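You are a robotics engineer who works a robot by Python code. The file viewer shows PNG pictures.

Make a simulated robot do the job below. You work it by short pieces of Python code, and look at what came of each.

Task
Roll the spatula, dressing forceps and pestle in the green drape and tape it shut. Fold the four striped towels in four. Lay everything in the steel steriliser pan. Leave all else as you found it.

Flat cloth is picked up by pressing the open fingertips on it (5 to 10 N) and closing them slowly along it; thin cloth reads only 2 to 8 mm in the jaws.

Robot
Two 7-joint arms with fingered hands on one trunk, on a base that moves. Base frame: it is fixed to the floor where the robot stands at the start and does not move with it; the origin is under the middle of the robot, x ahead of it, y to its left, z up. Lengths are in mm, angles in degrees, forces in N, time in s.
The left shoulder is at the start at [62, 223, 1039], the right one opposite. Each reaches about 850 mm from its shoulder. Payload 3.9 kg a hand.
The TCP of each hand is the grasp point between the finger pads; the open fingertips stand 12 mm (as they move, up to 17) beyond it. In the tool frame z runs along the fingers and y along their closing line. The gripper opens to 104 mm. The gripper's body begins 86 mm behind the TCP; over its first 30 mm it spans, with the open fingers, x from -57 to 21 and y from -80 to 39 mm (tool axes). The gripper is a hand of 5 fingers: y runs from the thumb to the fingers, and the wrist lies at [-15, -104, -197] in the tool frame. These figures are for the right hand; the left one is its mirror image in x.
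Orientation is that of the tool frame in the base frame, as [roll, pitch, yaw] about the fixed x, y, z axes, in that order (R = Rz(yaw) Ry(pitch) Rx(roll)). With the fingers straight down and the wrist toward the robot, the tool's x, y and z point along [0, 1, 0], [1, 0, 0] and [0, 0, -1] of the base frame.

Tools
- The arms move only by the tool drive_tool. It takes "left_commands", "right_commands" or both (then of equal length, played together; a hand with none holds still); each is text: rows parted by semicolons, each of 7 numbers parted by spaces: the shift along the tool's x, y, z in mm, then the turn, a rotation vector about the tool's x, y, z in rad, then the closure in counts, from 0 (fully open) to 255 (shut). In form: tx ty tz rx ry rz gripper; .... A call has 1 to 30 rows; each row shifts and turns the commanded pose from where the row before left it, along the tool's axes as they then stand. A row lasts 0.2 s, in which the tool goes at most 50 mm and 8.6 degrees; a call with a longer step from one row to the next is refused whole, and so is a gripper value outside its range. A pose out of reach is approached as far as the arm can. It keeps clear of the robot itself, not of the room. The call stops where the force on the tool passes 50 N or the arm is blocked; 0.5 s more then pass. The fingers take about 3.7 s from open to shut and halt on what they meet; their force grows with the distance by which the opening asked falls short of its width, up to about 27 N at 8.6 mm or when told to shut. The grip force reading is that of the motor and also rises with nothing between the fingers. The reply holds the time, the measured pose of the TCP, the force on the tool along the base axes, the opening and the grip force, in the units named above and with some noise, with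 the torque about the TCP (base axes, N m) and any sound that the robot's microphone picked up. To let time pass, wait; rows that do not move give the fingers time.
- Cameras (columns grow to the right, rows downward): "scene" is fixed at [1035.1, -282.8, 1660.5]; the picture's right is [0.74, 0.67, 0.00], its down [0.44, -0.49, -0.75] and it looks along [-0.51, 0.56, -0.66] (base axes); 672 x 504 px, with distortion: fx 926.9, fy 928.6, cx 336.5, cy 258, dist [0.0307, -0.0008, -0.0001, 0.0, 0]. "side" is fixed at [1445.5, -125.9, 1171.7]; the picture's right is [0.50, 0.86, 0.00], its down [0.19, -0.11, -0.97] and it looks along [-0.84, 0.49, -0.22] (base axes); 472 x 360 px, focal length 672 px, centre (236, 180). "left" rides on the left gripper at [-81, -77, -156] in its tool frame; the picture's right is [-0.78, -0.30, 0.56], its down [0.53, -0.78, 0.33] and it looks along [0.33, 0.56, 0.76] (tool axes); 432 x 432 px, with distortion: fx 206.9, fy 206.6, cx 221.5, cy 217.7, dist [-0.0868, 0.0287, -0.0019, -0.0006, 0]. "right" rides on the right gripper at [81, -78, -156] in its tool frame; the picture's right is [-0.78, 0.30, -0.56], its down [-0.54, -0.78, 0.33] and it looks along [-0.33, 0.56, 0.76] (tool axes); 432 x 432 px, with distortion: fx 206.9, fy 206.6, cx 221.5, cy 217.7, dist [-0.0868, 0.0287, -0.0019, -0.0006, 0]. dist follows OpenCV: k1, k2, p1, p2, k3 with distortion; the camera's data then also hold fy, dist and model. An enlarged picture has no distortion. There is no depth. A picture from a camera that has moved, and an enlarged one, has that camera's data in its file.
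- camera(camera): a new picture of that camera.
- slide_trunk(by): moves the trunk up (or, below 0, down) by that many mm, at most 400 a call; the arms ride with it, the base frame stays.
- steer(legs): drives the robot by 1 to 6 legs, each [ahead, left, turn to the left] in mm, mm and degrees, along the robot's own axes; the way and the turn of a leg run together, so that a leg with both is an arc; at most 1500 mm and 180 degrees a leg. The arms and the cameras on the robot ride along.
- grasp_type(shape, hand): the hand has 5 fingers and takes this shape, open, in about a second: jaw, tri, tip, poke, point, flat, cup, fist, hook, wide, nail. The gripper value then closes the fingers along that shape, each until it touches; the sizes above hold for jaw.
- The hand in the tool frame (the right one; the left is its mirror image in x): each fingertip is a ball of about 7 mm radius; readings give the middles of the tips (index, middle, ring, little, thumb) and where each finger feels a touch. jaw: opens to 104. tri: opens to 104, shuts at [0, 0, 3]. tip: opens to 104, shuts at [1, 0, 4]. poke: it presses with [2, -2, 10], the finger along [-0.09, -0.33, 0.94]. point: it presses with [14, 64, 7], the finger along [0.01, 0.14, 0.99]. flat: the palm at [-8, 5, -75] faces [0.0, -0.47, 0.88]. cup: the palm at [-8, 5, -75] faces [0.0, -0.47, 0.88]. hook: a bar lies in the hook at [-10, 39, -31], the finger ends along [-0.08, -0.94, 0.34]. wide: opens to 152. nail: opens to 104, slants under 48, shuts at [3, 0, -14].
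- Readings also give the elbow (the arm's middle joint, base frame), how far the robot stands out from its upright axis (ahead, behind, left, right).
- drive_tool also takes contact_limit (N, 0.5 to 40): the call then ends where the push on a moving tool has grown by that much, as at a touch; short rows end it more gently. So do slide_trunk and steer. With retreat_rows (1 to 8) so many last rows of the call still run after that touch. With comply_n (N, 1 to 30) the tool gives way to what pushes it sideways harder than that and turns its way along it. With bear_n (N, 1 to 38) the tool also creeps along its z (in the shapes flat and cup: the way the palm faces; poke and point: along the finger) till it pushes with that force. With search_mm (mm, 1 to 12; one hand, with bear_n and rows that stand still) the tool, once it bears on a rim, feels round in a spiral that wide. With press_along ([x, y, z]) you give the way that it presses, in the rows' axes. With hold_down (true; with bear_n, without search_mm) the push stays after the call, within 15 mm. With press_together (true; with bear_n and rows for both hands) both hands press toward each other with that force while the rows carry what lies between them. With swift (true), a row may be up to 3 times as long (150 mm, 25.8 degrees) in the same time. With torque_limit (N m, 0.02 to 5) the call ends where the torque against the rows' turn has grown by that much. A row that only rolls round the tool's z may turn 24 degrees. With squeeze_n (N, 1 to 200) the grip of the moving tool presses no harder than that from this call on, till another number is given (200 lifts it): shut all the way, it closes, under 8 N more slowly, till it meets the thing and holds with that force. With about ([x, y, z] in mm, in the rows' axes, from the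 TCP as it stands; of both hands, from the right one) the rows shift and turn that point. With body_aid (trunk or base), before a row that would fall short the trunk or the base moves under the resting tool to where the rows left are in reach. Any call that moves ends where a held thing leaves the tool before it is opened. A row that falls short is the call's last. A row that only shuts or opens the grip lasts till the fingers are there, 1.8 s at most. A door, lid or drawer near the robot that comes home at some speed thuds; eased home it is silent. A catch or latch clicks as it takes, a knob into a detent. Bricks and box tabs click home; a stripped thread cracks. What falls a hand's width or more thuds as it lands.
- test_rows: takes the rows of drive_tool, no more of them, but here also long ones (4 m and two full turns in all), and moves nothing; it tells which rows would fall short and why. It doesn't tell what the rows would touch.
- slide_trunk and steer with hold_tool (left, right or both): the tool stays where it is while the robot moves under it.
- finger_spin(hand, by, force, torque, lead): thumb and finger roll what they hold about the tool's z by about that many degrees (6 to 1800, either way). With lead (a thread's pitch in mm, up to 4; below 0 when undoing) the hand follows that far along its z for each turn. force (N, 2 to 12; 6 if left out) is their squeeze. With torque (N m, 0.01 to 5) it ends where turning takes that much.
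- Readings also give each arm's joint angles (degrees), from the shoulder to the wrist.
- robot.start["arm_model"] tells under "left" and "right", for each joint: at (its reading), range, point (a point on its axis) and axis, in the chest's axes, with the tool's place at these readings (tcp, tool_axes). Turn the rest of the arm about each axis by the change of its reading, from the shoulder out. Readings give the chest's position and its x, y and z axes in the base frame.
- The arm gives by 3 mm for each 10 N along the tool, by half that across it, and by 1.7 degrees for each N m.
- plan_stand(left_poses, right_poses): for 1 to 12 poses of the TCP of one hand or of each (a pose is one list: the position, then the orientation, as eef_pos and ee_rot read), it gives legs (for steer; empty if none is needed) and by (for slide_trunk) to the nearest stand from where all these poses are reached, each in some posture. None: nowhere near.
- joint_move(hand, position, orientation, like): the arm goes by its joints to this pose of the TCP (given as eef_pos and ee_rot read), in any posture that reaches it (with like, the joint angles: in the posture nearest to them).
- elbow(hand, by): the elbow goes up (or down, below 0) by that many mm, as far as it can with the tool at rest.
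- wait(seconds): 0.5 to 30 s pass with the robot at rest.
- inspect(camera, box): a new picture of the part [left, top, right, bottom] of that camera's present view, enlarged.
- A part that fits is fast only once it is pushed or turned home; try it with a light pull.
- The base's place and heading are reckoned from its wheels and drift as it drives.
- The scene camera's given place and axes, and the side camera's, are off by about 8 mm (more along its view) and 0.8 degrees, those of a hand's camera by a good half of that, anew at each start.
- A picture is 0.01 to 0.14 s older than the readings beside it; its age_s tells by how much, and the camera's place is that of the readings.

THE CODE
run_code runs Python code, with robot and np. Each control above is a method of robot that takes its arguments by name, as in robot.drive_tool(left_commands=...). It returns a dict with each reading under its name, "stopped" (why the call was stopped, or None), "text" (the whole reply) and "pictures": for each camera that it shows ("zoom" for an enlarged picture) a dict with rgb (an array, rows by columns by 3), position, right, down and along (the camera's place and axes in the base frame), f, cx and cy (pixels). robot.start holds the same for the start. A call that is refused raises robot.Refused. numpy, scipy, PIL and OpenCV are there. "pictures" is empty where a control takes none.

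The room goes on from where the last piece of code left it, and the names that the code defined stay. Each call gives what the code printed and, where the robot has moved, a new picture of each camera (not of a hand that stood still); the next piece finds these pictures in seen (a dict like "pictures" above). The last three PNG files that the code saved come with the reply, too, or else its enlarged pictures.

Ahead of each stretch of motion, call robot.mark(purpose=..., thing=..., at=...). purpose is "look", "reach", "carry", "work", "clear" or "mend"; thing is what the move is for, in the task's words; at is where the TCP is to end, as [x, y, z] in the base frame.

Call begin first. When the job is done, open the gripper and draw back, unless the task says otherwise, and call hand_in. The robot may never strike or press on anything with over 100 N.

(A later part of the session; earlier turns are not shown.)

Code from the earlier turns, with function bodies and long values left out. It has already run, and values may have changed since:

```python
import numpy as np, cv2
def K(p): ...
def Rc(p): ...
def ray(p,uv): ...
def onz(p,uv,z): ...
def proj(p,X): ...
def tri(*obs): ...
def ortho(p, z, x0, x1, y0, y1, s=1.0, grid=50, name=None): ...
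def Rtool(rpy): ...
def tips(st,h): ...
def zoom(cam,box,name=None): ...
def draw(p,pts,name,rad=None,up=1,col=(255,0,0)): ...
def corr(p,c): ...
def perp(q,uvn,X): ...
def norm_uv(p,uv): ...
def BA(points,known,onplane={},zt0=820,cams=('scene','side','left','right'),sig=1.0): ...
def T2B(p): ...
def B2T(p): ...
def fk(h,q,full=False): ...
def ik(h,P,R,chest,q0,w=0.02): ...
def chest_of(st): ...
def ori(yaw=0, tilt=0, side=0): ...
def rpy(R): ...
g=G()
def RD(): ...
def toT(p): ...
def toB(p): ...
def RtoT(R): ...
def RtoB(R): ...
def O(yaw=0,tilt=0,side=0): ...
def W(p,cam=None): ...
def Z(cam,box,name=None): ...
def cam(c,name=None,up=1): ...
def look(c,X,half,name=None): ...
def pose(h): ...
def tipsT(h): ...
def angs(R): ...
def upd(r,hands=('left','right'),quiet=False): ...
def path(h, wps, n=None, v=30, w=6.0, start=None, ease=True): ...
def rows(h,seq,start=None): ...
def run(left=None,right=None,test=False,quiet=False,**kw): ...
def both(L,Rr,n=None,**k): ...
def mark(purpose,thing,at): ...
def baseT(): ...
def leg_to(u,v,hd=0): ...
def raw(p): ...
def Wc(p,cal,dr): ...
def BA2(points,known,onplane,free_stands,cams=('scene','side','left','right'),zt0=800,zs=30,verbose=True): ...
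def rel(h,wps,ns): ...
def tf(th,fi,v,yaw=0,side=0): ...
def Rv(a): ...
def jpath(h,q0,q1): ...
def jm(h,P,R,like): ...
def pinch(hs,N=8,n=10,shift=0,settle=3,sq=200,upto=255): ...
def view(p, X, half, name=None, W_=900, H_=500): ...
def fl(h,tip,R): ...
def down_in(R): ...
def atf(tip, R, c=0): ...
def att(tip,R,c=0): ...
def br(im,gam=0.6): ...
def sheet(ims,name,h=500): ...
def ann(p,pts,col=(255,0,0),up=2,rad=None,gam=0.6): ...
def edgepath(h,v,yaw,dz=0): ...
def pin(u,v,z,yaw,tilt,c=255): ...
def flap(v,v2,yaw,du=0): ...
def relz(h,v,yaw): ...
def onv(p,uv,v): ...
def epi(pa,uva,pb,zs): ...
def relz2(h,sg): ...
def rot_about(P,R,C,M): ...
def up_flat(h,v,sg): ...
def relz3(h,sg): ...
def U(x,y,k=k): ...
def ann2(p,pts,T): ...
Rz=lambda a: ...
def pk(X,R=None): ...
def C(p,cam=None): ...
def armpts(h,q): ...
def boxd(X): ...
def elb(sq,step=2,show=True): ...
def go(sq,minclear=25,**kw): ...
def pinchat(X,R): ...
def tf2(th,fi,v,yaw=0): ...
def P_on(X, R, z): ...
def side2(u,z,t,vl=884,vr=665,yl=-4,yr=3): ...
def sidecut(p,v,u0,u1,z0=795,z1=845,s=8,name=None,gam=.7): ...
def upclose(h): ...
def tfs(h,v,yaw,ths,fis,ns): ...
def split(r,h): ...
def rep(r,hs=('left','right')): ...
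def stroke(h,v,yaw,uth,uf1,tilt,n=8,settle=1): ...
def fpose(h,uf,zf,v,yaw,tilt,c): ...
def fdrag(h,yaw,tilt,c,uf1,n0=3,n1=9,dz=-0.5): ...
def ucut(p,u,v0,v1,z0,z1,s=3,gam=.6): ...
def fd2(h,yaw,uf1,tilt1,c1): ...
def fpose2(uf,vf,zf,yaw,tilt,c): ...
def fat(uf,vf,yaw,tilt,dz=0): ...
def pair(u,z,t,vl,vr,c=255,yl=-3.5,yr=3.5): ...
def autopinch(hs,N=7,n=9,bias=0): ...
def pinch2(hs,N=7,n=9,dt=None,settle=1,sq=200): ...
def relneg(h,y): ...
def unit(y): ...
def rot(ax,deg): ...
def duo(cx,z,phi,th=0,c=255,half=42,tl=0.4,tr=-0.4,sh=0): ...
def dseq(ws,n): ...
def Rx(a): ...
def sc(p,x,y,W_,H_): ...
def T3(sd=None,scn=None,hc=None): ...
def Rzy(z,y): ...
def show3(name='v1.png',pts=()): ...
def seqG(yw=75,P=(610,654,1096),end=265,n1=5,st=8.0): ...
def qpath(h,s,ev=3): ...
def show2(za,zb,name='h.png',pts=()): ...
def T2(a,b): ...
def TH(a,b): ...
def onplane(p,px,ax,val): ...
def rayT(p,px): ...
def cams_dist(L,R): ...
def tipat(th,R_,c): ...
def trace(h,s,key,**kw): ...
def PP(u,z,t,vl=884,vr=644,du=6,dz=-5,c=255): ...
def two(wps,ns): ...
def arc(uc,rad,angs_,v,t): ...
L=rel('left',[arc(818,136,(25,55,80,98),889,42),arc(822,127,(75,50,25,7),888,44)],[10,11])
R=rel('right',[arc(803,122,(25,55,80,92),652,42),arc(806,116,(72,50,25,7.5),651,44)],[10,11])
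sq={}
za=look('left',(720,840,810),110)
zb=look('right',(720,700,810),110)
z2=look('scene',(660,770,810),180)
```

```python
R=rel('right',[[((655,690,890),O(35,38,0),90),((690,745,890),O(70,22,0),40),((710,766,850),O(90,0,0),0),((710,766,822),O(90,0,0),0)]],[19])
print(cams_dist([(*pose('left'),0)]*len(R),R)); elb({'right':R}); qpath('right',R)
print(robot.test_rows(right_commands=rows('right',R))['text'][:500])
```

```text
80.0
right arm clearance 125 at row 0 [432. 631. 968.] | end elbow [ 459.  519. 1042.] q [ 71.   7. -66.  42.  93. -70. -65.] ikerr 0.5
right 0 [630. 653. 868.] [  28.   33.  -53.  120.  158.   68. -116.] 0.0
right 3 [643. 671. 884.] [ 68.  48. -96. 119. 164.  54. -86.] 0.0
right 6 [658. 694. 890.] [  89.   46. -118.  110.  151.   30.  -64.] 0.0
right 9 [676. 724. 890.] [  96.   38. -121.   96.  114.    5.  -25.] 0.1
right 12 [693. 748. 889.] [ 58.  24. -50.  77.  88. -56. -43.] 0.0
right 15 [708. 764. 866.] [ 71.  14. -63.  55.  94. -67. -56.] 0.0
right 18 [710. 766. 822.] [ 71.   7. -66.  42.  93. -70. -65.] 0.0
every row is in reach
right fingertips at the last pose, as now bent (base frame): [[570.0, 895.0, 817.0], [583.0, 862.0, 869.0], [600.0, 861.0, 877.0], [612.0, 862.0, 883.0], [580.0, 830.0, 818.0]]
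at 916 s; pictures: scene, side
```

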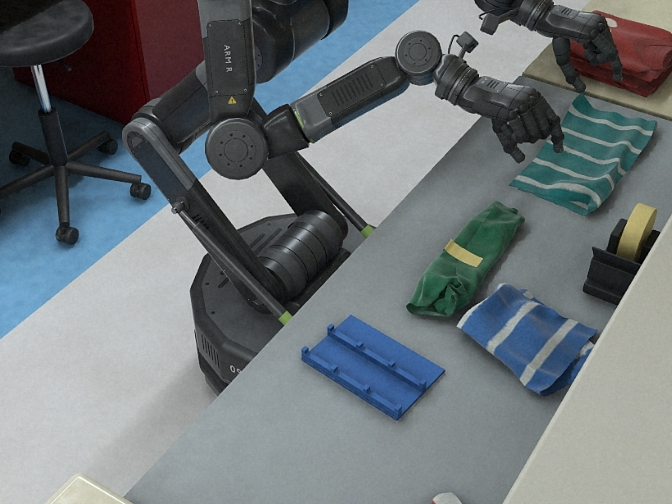

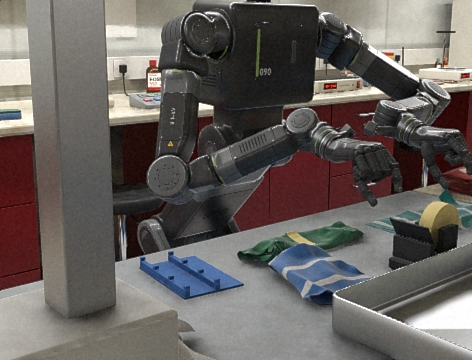

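```python
mark('work','teal striped towel: press the first fold',(712,766,815))
R=rel('right',[[((655,672,892),O(38,38,0),90),((695,725,892),O(75,20,0),40),((712,764,856),O(90,0,0),0),((712,766,824),O(90,0,0),0)]],[19])
print(cams_dist([(*pose('left'),0)]*len(R),R))
r=go({'right':R})
r=run(right=[(*pose('right'),0)]*6,bear_n=8); rep(r,['right'])
mark('clear','teal striped towel',(560,900,900))
L=rel('left',[[((615,893,885),O(0,38,0),140),((560,905,905),O(-5,48,0),150)]],[7])
r=go({'left':L})
z1=look('side',(640,780,820),150); z2=look('scene',(660,770,810),180); z3=look('left',(650,860,810),100)
show3('v1.png')
```

```text
81.0
right arm clearance 126 at row 0 [432. 629. 968.] | end elbow [ 459.  521. 1044.] q [ 72.   7. -66.  41.  93. -70. -66.] ikerr 0.2
t 922.3 stopped: None
  right [712.6 766.4 823.3] ang [89.8  0.   0.1] F [0.5 0.  0.3] open 98.6 ff 0.1 q [85, 9, -104, 43, 132, -57, -71]
   right joints allow a turn about the tool's z of [40.0, -10.0]
   stops so far 1
t 923.9 stopped: None
  right [712.4 767.1 810.5] ang [89.7 -0.   0. ] F [0.2 0.1 8.4] open 98.6 ff 0.1 q [83, 8, -103, 41, 131, -56, -72]
   left_mean force [0.05, -0.15, 0.4]
   right_mean force [0.42, 0.03, 2.57]
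   right joints allow a turn about the tool's z of [40.0, -10.0]
   stops so far 1
right [[712.4, 826.2, 808.9], [720.8, 764.1, 858.4], [738.1, 759.4, 866.3], [712.2, 707.4, 810.0]] Nt,Nf [2.2 0.4] [-0.13, 0.05, -0.02] [0.2, 0.1, 8.4] c 0
left arm clearance 128 at row 0 [432. 904. 971.] | end elbow [ 153. 1157.  874.] q [  0.  33. -35. 135. -39. -51.  60.] ikerr 0.0
t 925.8 stopped: None
  left [560.2 905.  905.3] ang [-5.1 48.1 -0.3] F [ 0.3 -0.5  0.2] open 43.4 ff 0.1 q [42, 52, -84, 135, -42, -76, 92]
   left joints allow a turn about the tool's z of [110.0, -110.0]
   stops so far 1
at 927 s; pictures: scene, right, left, side, v1.png
```

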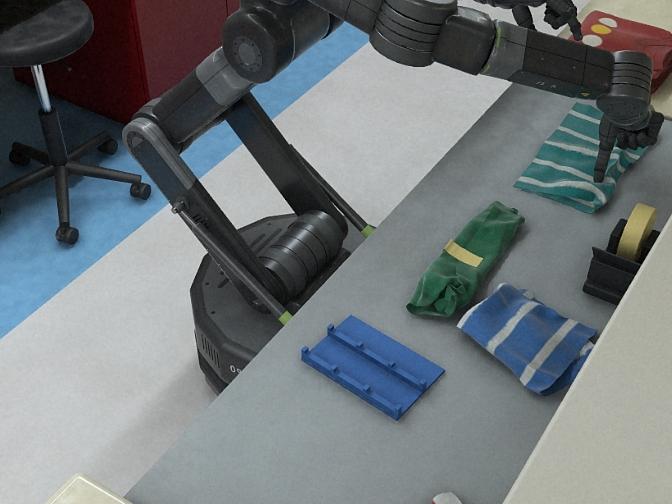

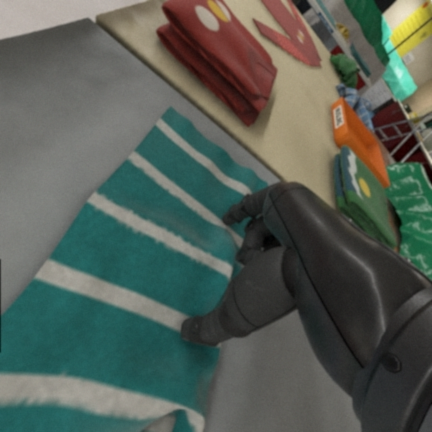

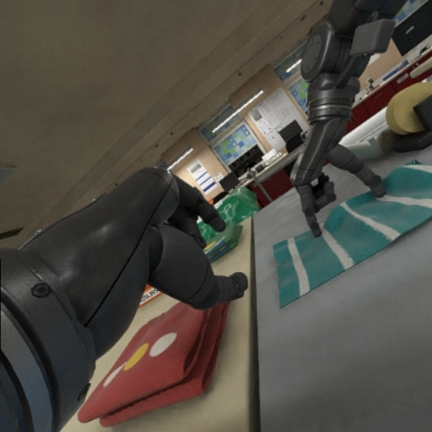

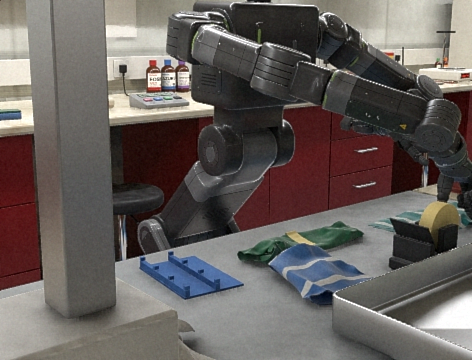

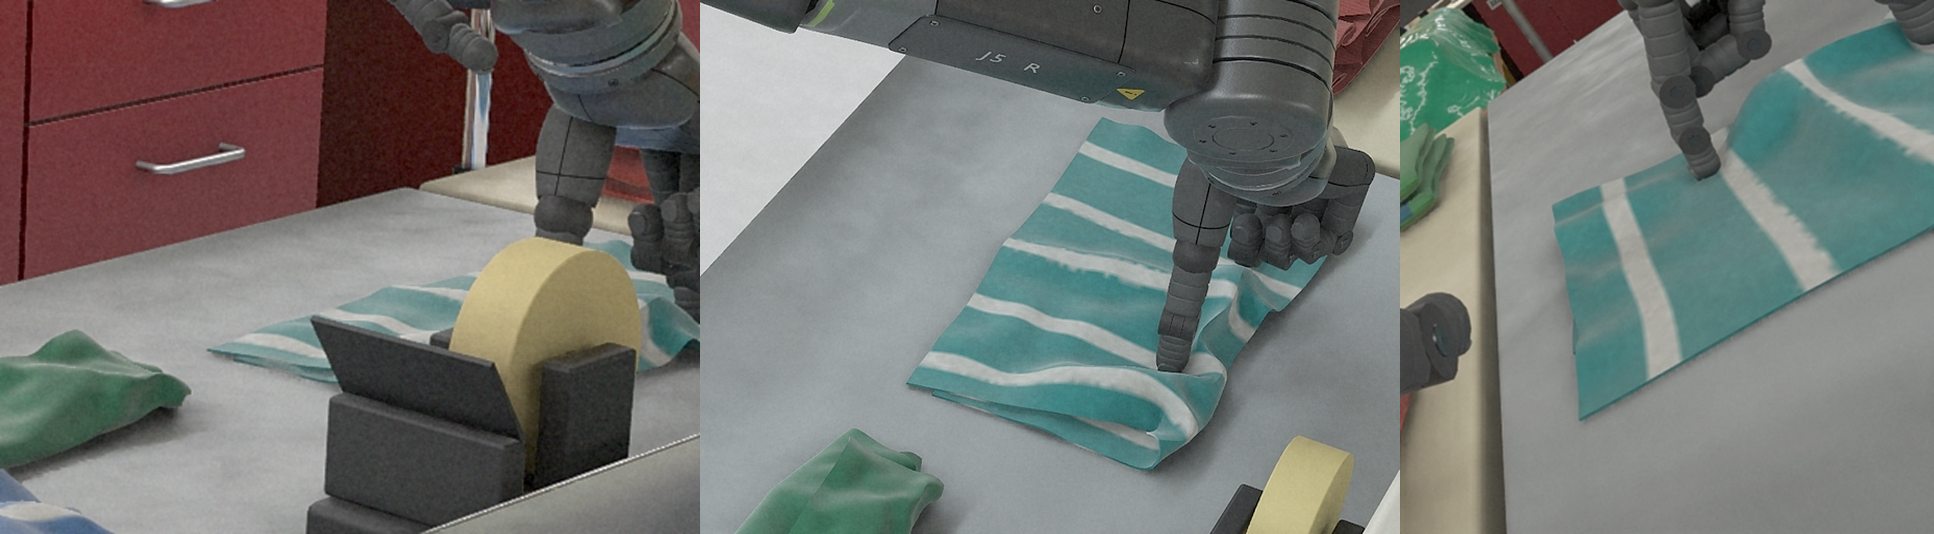

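```python
mark('work','teal striped towel: turn the strip for the second fold',(585,752,810))
P,R_=pose('right'); z=P[2]
R=rel('right',[[((690,755,z-0.1),O(65,0,0),0),((640,750,z-0.4),O(25,0,0),0),((585,752,z-0.7),O(0,0,0),0)]],[20])
L=rel('left',[[((490,900,870),O(-5,56,0),150),((410,860,820),O(-5,64,0),150),((385,800,800),O(-5,66,0),150)]],[20])
print(cams_dist(L,R))
r=go({'left':L,'right':R})
if r: rep(r,['right'])
z1=look('side',(560,780,820),160); z2=look('scene',(580,780,810),180); z3=look('left',(460,790,800),80)
show3('v1.png')
im=ortho(z2,804,400,760,640,940,3.0,20,'o.png')
```

```text
275.0
left arm clearance 159 at row 0 [341. 940. 956.] | end elbow [  95. 1119.  861.] q [  -9.   27.  -74.  109. -111.  -74.  105.] ikerr 0.0
right arm clearance 146 at row 10 [ 417.  424. 1002.] | end elbow [ 439.  438. 1034.] q [ 70.  22. -92. 106.  30. -84.  89.] ikerr 0.0
t 932.5 stopped: None
  left [384.4 799.6 800.5] ang [-4.4 66.1 -0.2] F [ 0.  -0.4  0.4] open 43.4 ff 0.0 q [14, 28, -101, 109, -96, -96, 100]
  right [586.  750.5 811.3] ang [ 0.1  0.8 -0. ] F [2.6 0.1 8.9] open 85.7 ff 0.0 q [93, 17, -118, 107, 41, -71, 109]
   left joints allow a turn about the tool's z of [240.0, -30.0]
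   right joints allow a turn about the tool's z of [100.0, -60.0]
   stops so far 1
right [[636.5, 752.4, 808.0], [582.4, 742.1, 859.2], [577.7, 724.8, 867.0], [529.9, 753.1, 809.3]] Nt,Nf [0.9 8. ] [0.06, -0.13, 0.02] [2.6, 0.5, 8.9] c 0
at 934 s; pictures: scene, right, left, side, v1.png, o.png
```

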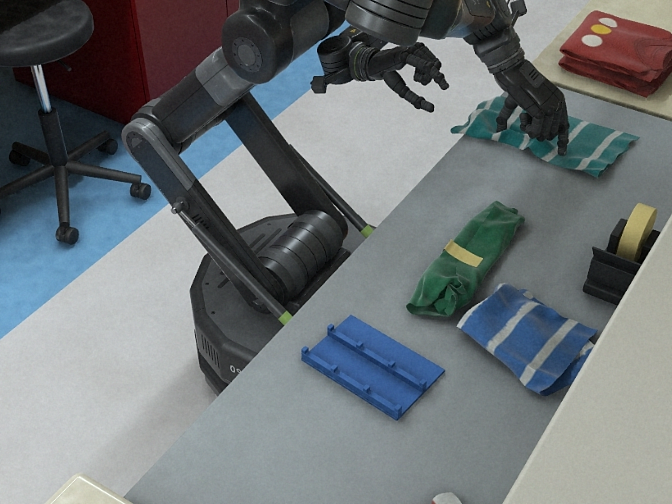

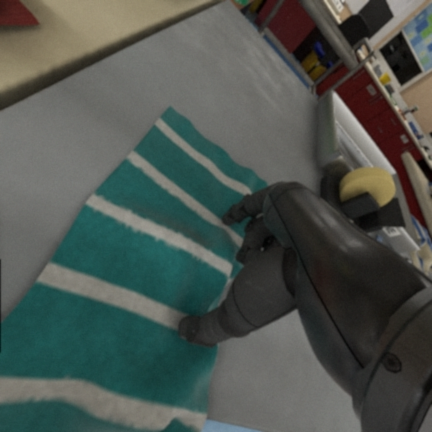

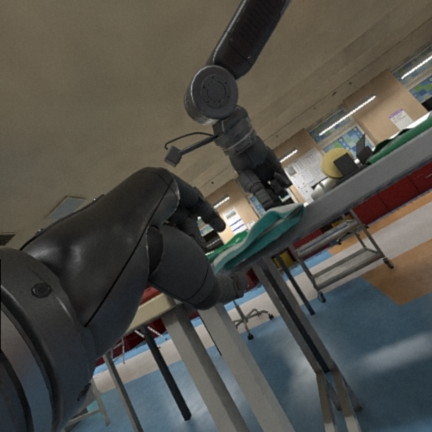

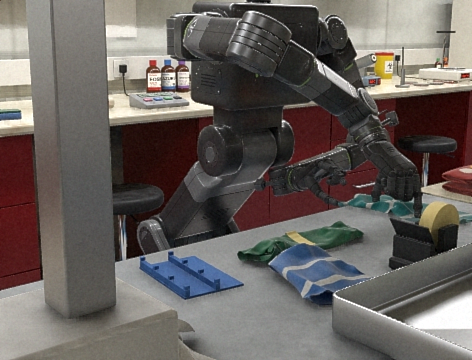

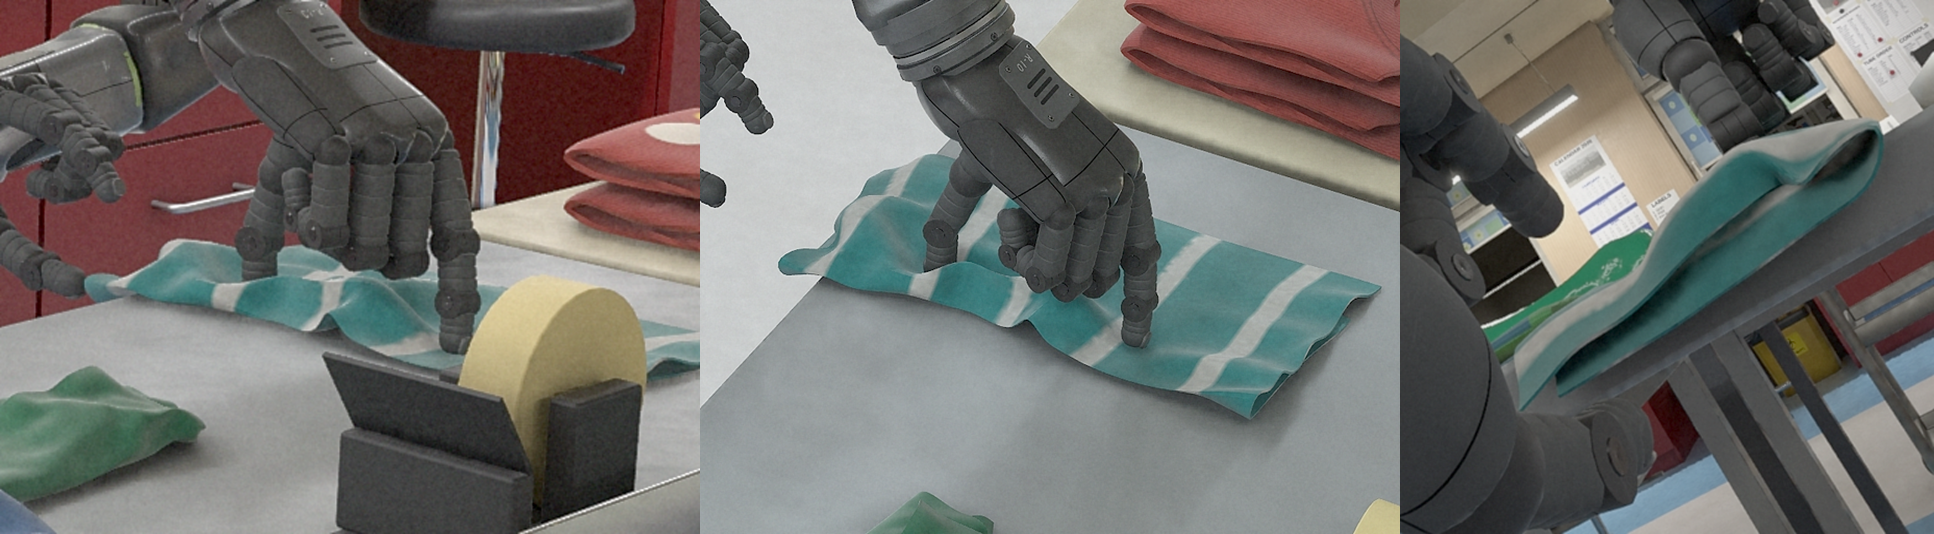

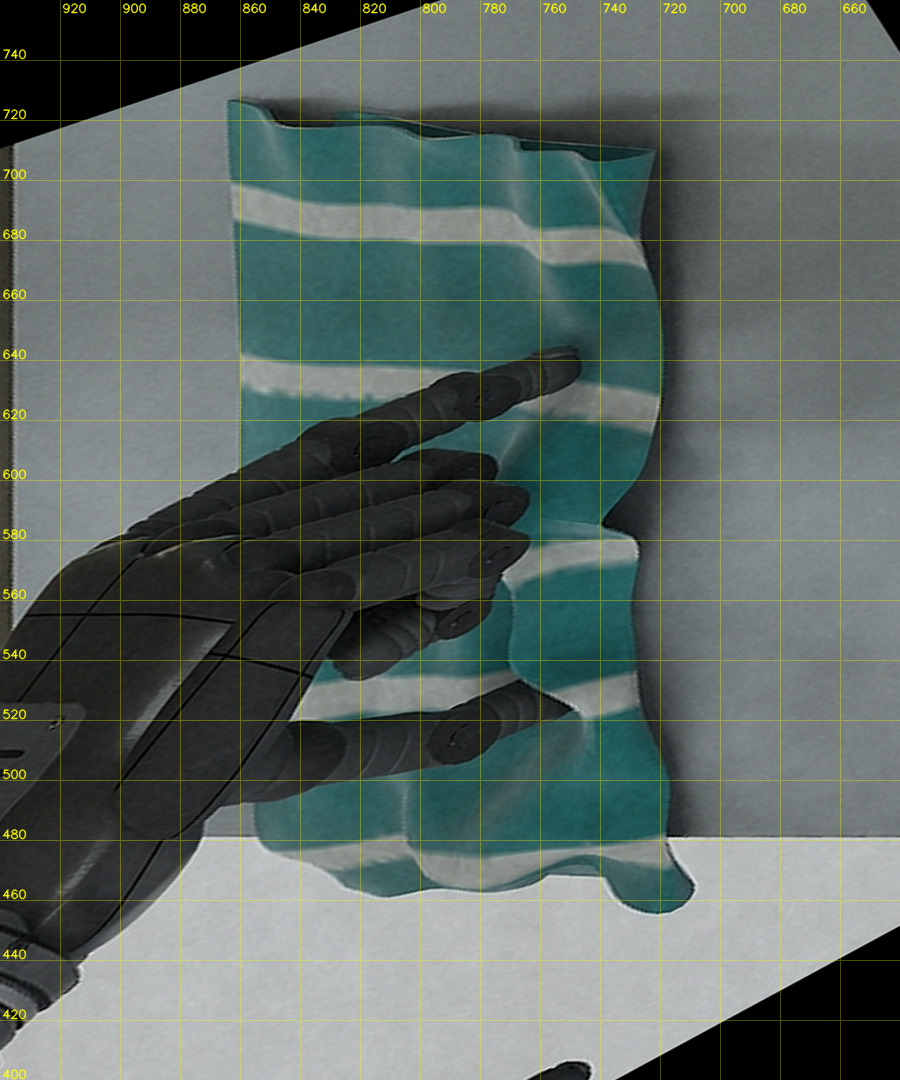

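```python
mark('reach','teal striped towel: near end of the strip',(420,788,803))
P,R_=pose('right')
R=rel('right',[[(P+[-14,0,0],R_,0)]],[6])
L=rel('left',[[((418,789,803),O(0,66,0),150)]],[6])
r=go({'left':L,'right':R})
z1=look('side',(470,780,810),90); z2=look('scene',(470,780,810),90); z3=look('left',(450,790,800),75)
show3('v1.png')
```

```text
left arm clearance 236 at row 5 [195. 804. 788.] | end elbow [ 101. 1086.  846.] q [  -7.   21.  -70.  106. -108.  -74.  102.] ikerr 0.0
right arm clearance 157 at row 0 [ 478.  735. 1007.] | end elbow [ 437.  435. 1034.] q [ 70.  22. -93. 109.  29. -86.  91.] ikerr 0.0
t 936.1 stopped: None
  left [418.6 788.8 803.1] ang [-0.5 65.9  0.2] F [ 0.2 -0.3  0.1] open 43.4 ff 0.1 q [16, 24, -97, 106, -92, -96, 98]
  right [572.  750.3 811.3] ang [ 0.1  0.7 -0.1] F [2.5 0.1 8.4] open 84.0 ff 0.2 q [93, 17, -118, 109, 40, -73, 110]
   left joints allow a turn about the tool's z of [250.0, -60.0]
   right joints allow a turn about the tool's z of [100.0, -60.0]
   stops so far 1
at 937 s; pictures: scene, right, left, side, v1.png
```

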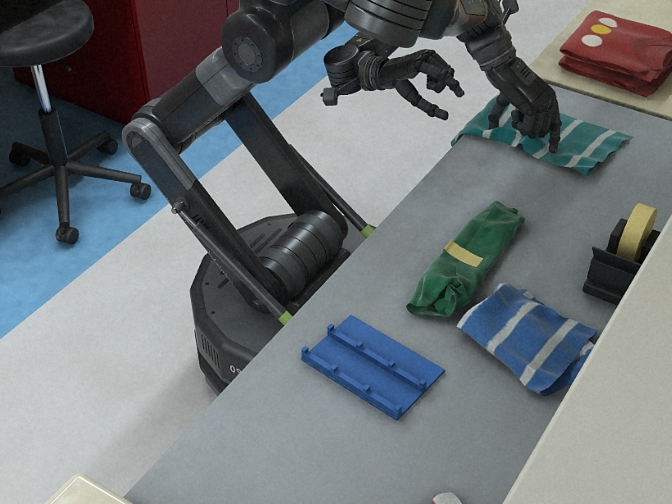

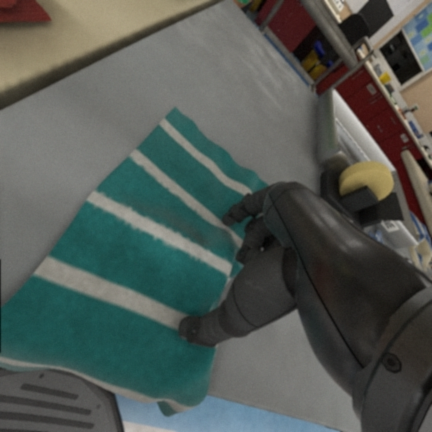

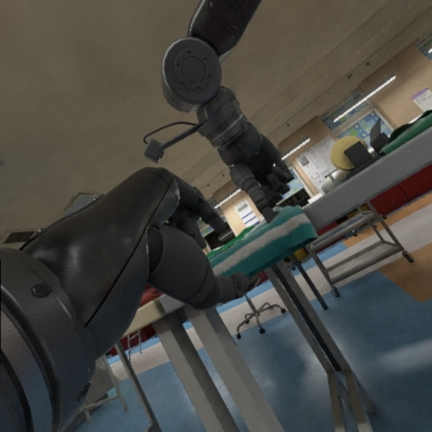

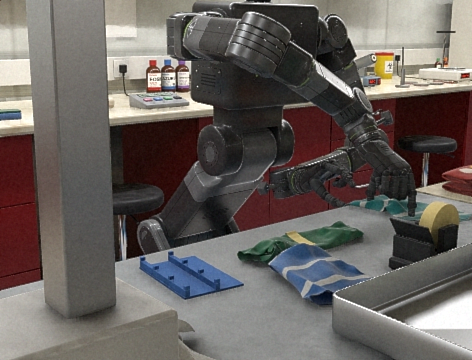

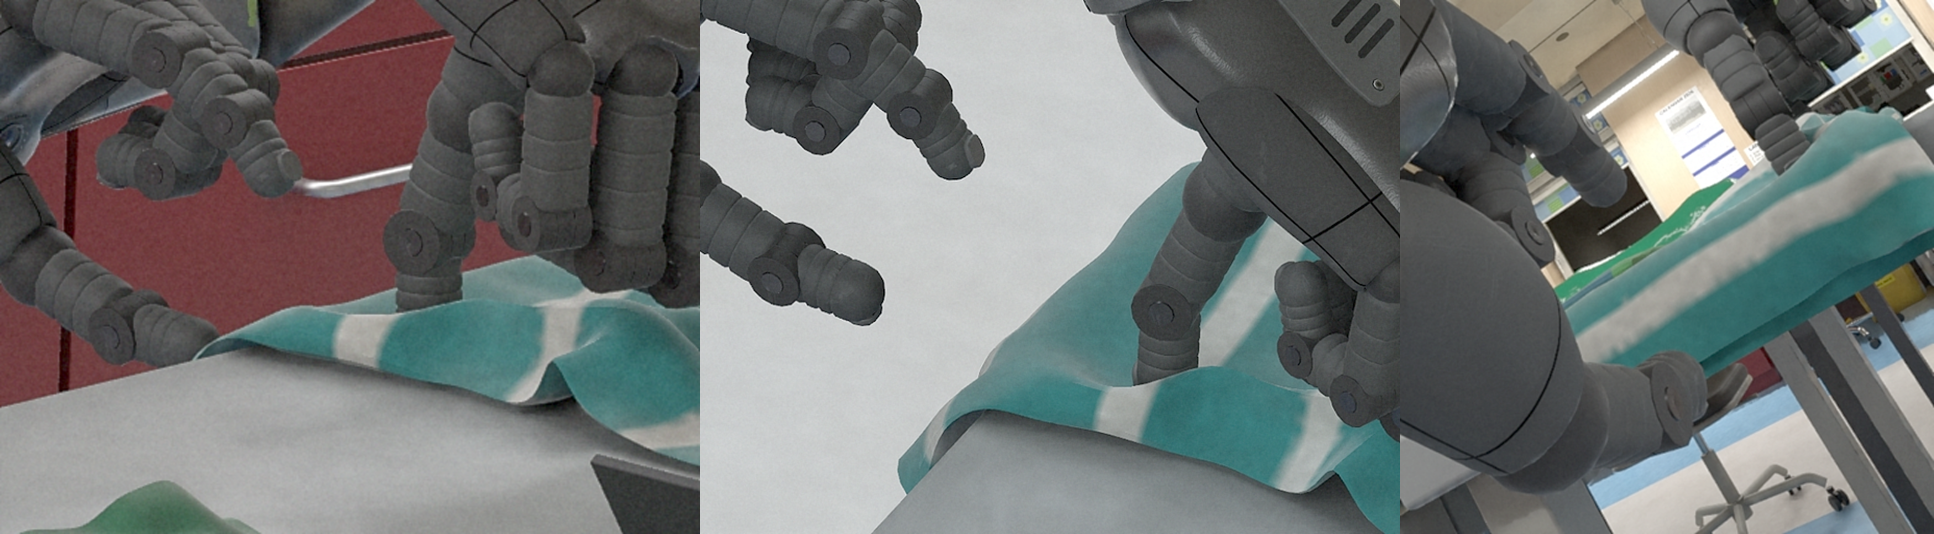

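```python
T3(scn=(905,490),hc=(1932,232))
for px in [(1720,362),(1800,305),(1870,270),(1760,325)]:
    print(px,[onplane(z3,sc(z3,px[0]-1400,px[1],534,534),0,u_).round() for u_ in (455,465,475)])
za=look('left',(460,770,785),60); zb=look('right',(460,770,790),70); show2(za,zb)
```

```text
[458.8 723.6 769. ] [1.4 1.4]
(1720, 362) [array([455., 793., 767.]), array([465., 797., 766.]), array([475., 801., 765.])]
(1800, 305) [array([455., 764., 771.]), array([465., 766., 770.]), array([475., 769., 768.])]
(1870, 270) [array([455., 743., 770.]), array([465., 744., 769.]), array([475., 746., 768.])]
(1760, 325) [array([455., 777., 771.]), array([465., 780., 770.]), array([475., 783., 769.])]
at 940 s; pictures: h.png
```

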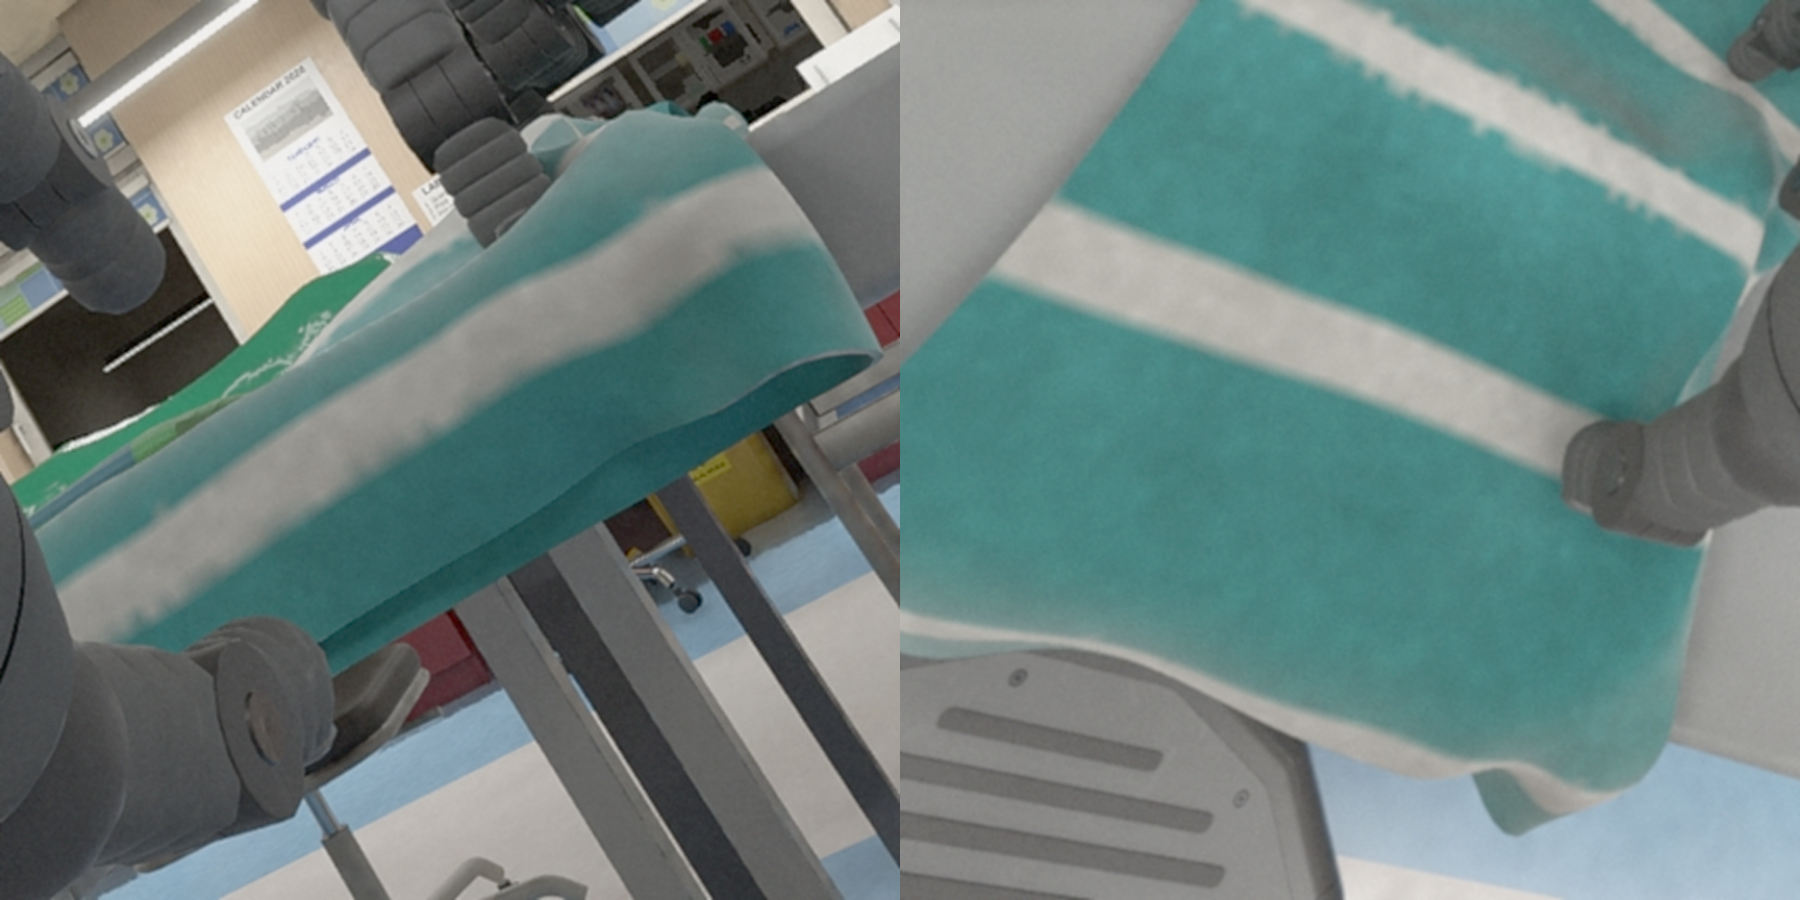

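```python
mark('reach','teal striped towel: near end of the strip',(466,785,809))
P,R_=pose('right')
R=rel('right',[[(P+[10,0,0],R_,0)],(P+[10,0,0],R_,0)],[6,9])
L=rel('left',[[tipat((440,786,754),O(0,71,0),125),tipat((469.5,785,755),O(0,72,0),120)],[tipat((470.5,785,775),O(0,70,0),150),tipat((469.5,785,792),O(0,66,0),190),tipat((466,785,802),O(0,62,0),222)]],[7,8])
r=go({'left':L,'right':R})
z1=look('side',(470,780,810),90); z2=look('scene',(470,780,810),90); z3=look('left',(455,780,805),65)
show3('v1.png')
```

```text
left arm clearance 174 at row 6 [257. 800. 750.] | end elbow [ 124. 1076.  841.] q [ -3.  19. -65. 109. -98. -67.  95.] ikerr 0.0
right arm clearance 157 at row 8 [ 475.  736. 1007.] | end elbow [ 437.  436. 1033.] q [ 70.  22. -92. 107.  29. -85.  89.] ikerr 0.0
t 943.8 stopped: None
  left [469.5 784.9 815.8] ang [-0.1 61.9  0.2] F [ 0.2 -0.3  0.3] open 15.4 ff 6.9 q [21, 23, -92, 109, -82, -91, 94]
  right [580.1 750.9 811.4] ang [0.2 0.6 0. ] F [-1.   0.2  8.8] open 85.7 ff 0.1 q [92, 17, -117, 108, 40, -72, 109]
   left joints allow a turn about the tool's z of [260.0, -90.0]
   right joints allow a turn about the tool's z of [100.0, -60.0]
   stops so far 1
at 945 s; pictures: scene, right, left, side, v1.png
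```

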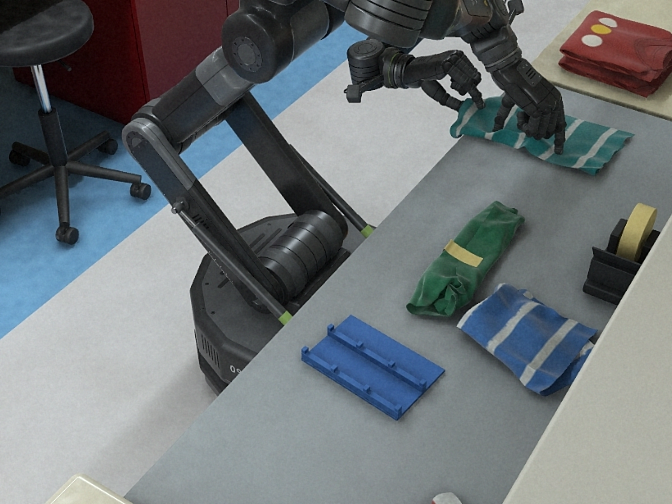

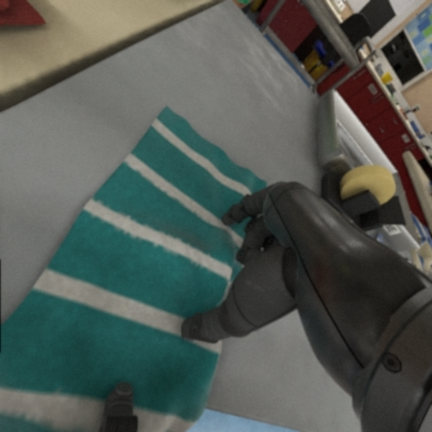

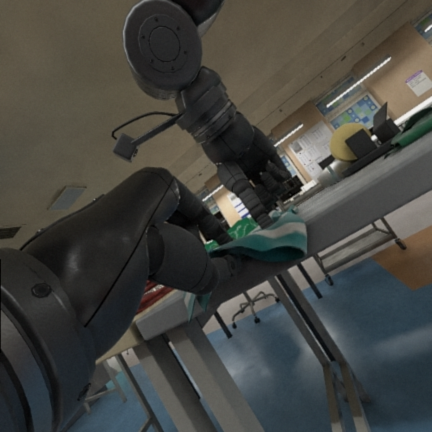

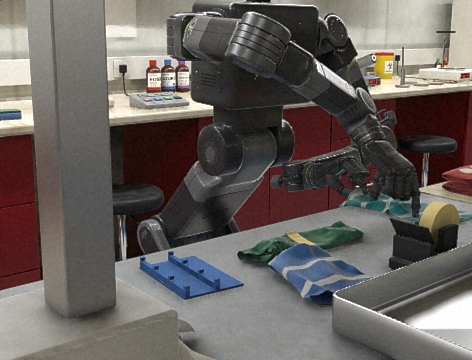

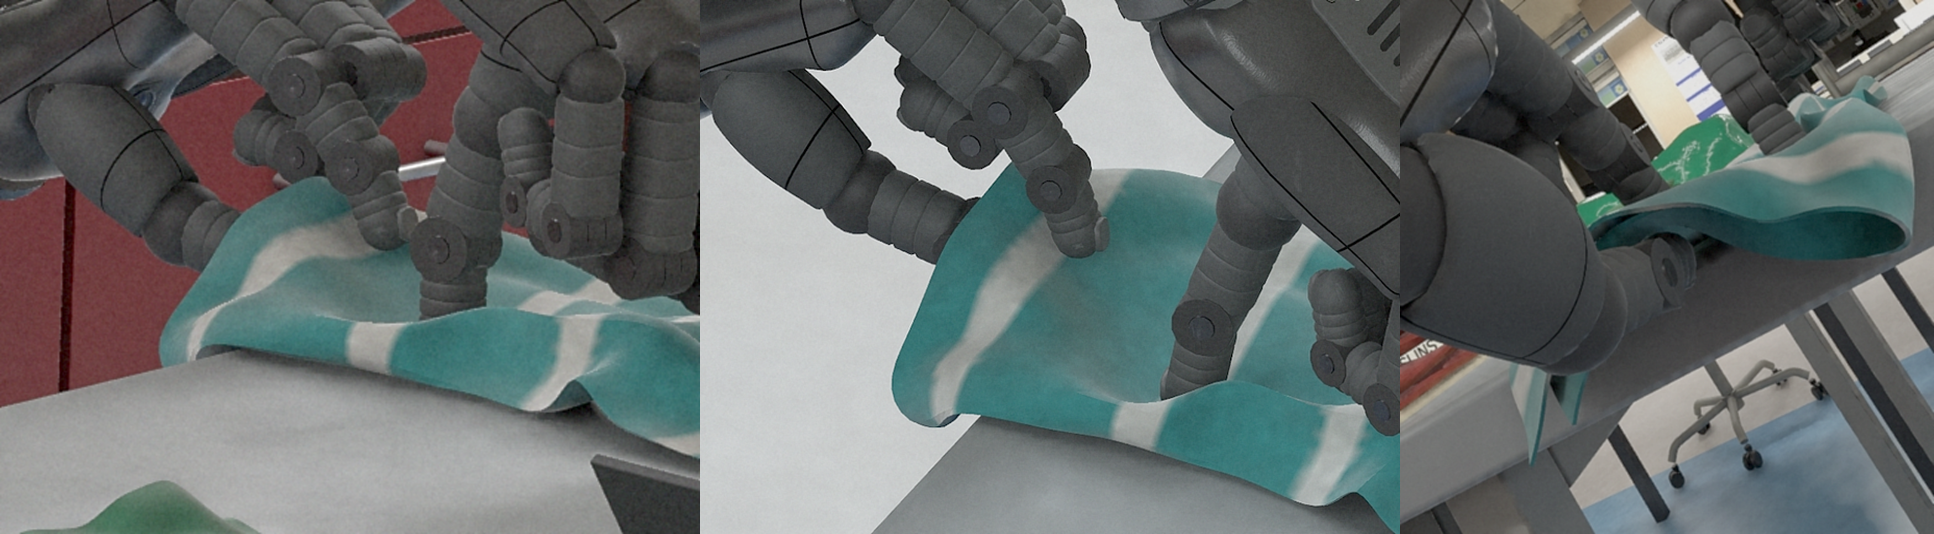

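```python
L=rel('left',[((464,785,813),O(0,62,0),255),((464,785,813),O(0,62,0),255)],[3,2])
r=run(left=L,squeeze_n=10); print(g.st['left_opening'])
mark('work','teal striped towel: second fold',(688,787,826))
P,R_=pose('right')
R=rel('right',[[(P+[2,-4,30],R_,0),((590,680,885),O(8,5,0),30),((600,560,930),O(15,12,0),60)],((600,560,930),O(15,12,0),60)],[12,14])
L=rel('left',[(*pose('left')[:2],255),[((478,785,858),O(0,50,0),255),((520,785,898),O(0,28,0),255),((574,786,912),O(-2,2,0),255),((628,786,897),O(-4,-18,0),255),((668,787,862),O(-4,-30,0),255),((686,787,832),O(-4,-34,0),255)]],[6,20])
print(cams_dist(L,R))
r=go({'left':L,'right':R})
z1=look('side',(640,780,820),130); z2=look('scene',(640,780,810),130); z3=look('left',(660,770,810),110)
show3('v1.png')
im=ortho(z2,806,500,780,660,920,3.0,20,'o.png')
```

```text
t 948.4 stopped: None
  left [463.7 785.  812.4] ang [-0.2 61.9  0.2] F [ 1.  -0.7  0.5] open 6.2 ff 10.6 q [20, 23, -92, 109, -83, -92, 95]
   left_mean force [0.91, -0.48, 0.49]
   right_mean force [-1.04, 0.11, 9.3]
   left joints allow a turn about the tool's z of [260.0, -90.0]
   stops so far 1
6.2
98.0
left arm clearance 97 at row 16 [ 351. 1019.  898.] | end elbow [ 472.  983. 1092.] q [ 82.   3. -87.  44.  79. -81.  37.] ikerr 0.0
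right arm clearance 166 at row 0 [ 474.  735. 1016.] | end elbow [ 298.  257. 1075.] q [ 62.  63. -65. 126.  40. -62.  53.] ikerr 0.0
t 955.9 stopped: None
  left [685.6 787.  831.9] ang [ -4.  -33.6   0.1] F [ 0.2 -0.6  0.5] open 5.9 ff 10.3 q [70, 0, -56, 46, 49, -93, 33]
  right [601.  559.4 924.9] ang [14.9 11.5 -0.1] F [0.5 0.4 0. ] open 81.1 ff 0.1 q [112, 60, -125, 126, 36, -47, 77]
   left joints allow a turn about the tool's z of [50.0, -40.0]
   right joints allow a turn about the tool's z of [110.0, -30.0]
   stops so far 1
at 956 s; pictures: scene, right, left, side, v1.png, o.png
```

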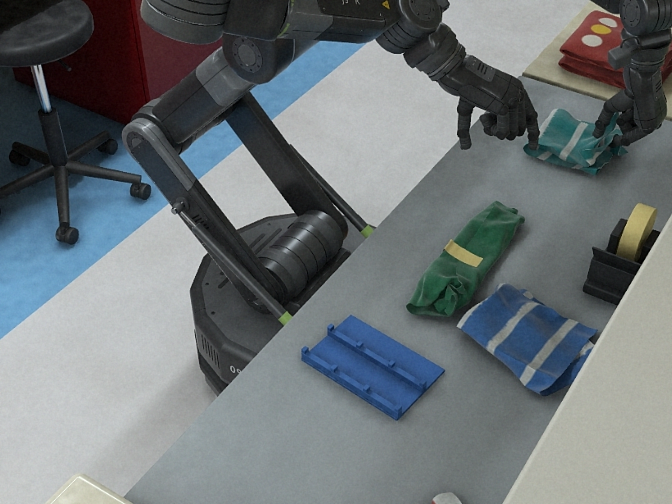

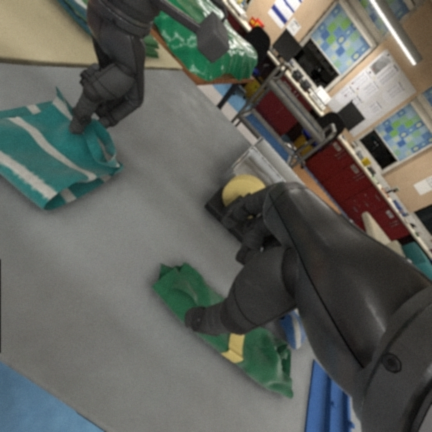

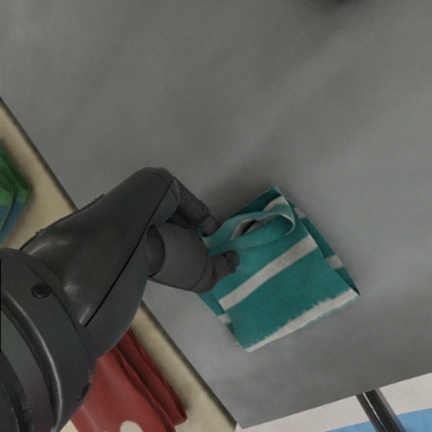

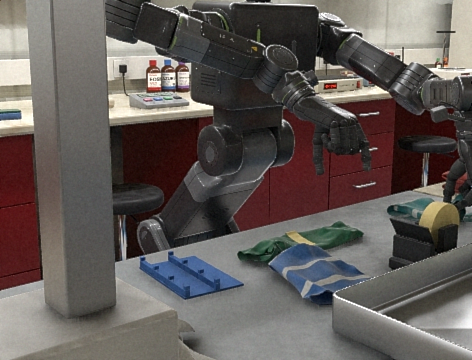

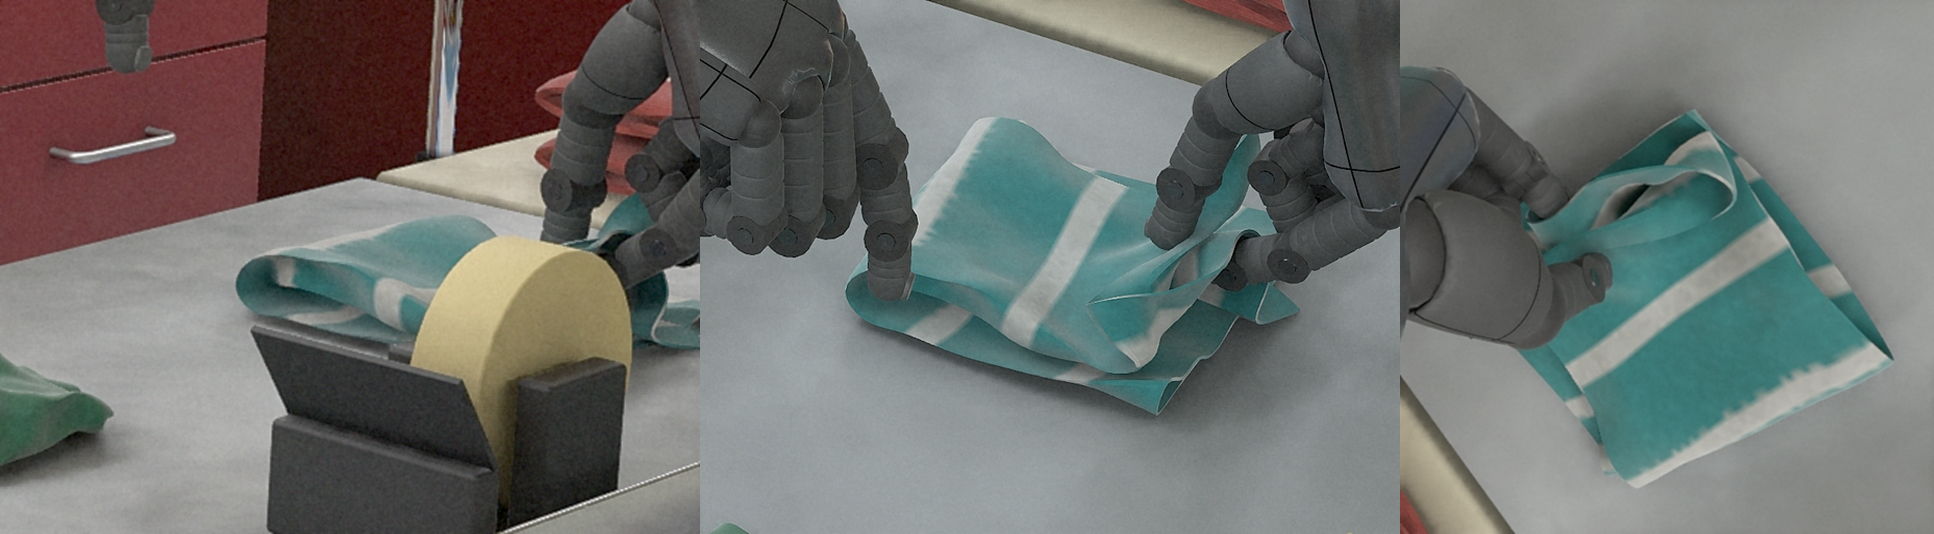

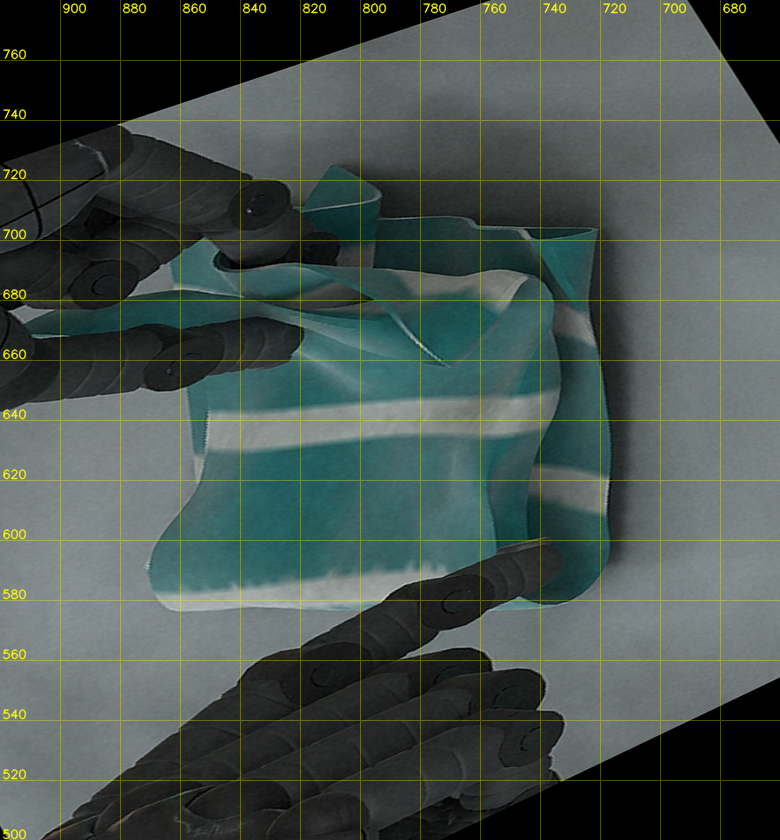

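```python
mark('work','teal striped towel: second fold, even the ends',(668,787,830))
L=rel('left',[[((660,787,866),O(-4,-28,0),255),((632,787,876),O(-4,-24,0),255)],[((650,787,856),O(-4,-32,0),255),((670,787,830),O(-4,-38,0),255)]],[6,6])
r=go({'left':L})
z1=look('side',(640,780,820),130); z2=look('scene',(640,780,810),130); z3=look('left',(660,770,810),110)
show3('v1.png')
im=ortho(z2,806,500,780,660,920,3.0,20,'o.png')
```

```text
left arm clearance 200 at row 11 [ 710.  799. 1050.] | end elbow [ 474.  984. 1093.] q [ 82.   3. -89.  45.  82. -83.  38.] ikerr 0.0
t 959.3 stopped: None
  left [669.8 787.2 831.3] ang [ -4.3 -38.3  -0.3] F [ 0.3 -0.4  0.5] open 5.9 ff 10.0 q [72, 1, -63, 45, 58, -94, 34]
   left joints allow a turn about the tool's z of [50.0, -40.0]
   stops so far 1
at 959 s; pictures: scene, left, side, v1.png, o.png
```

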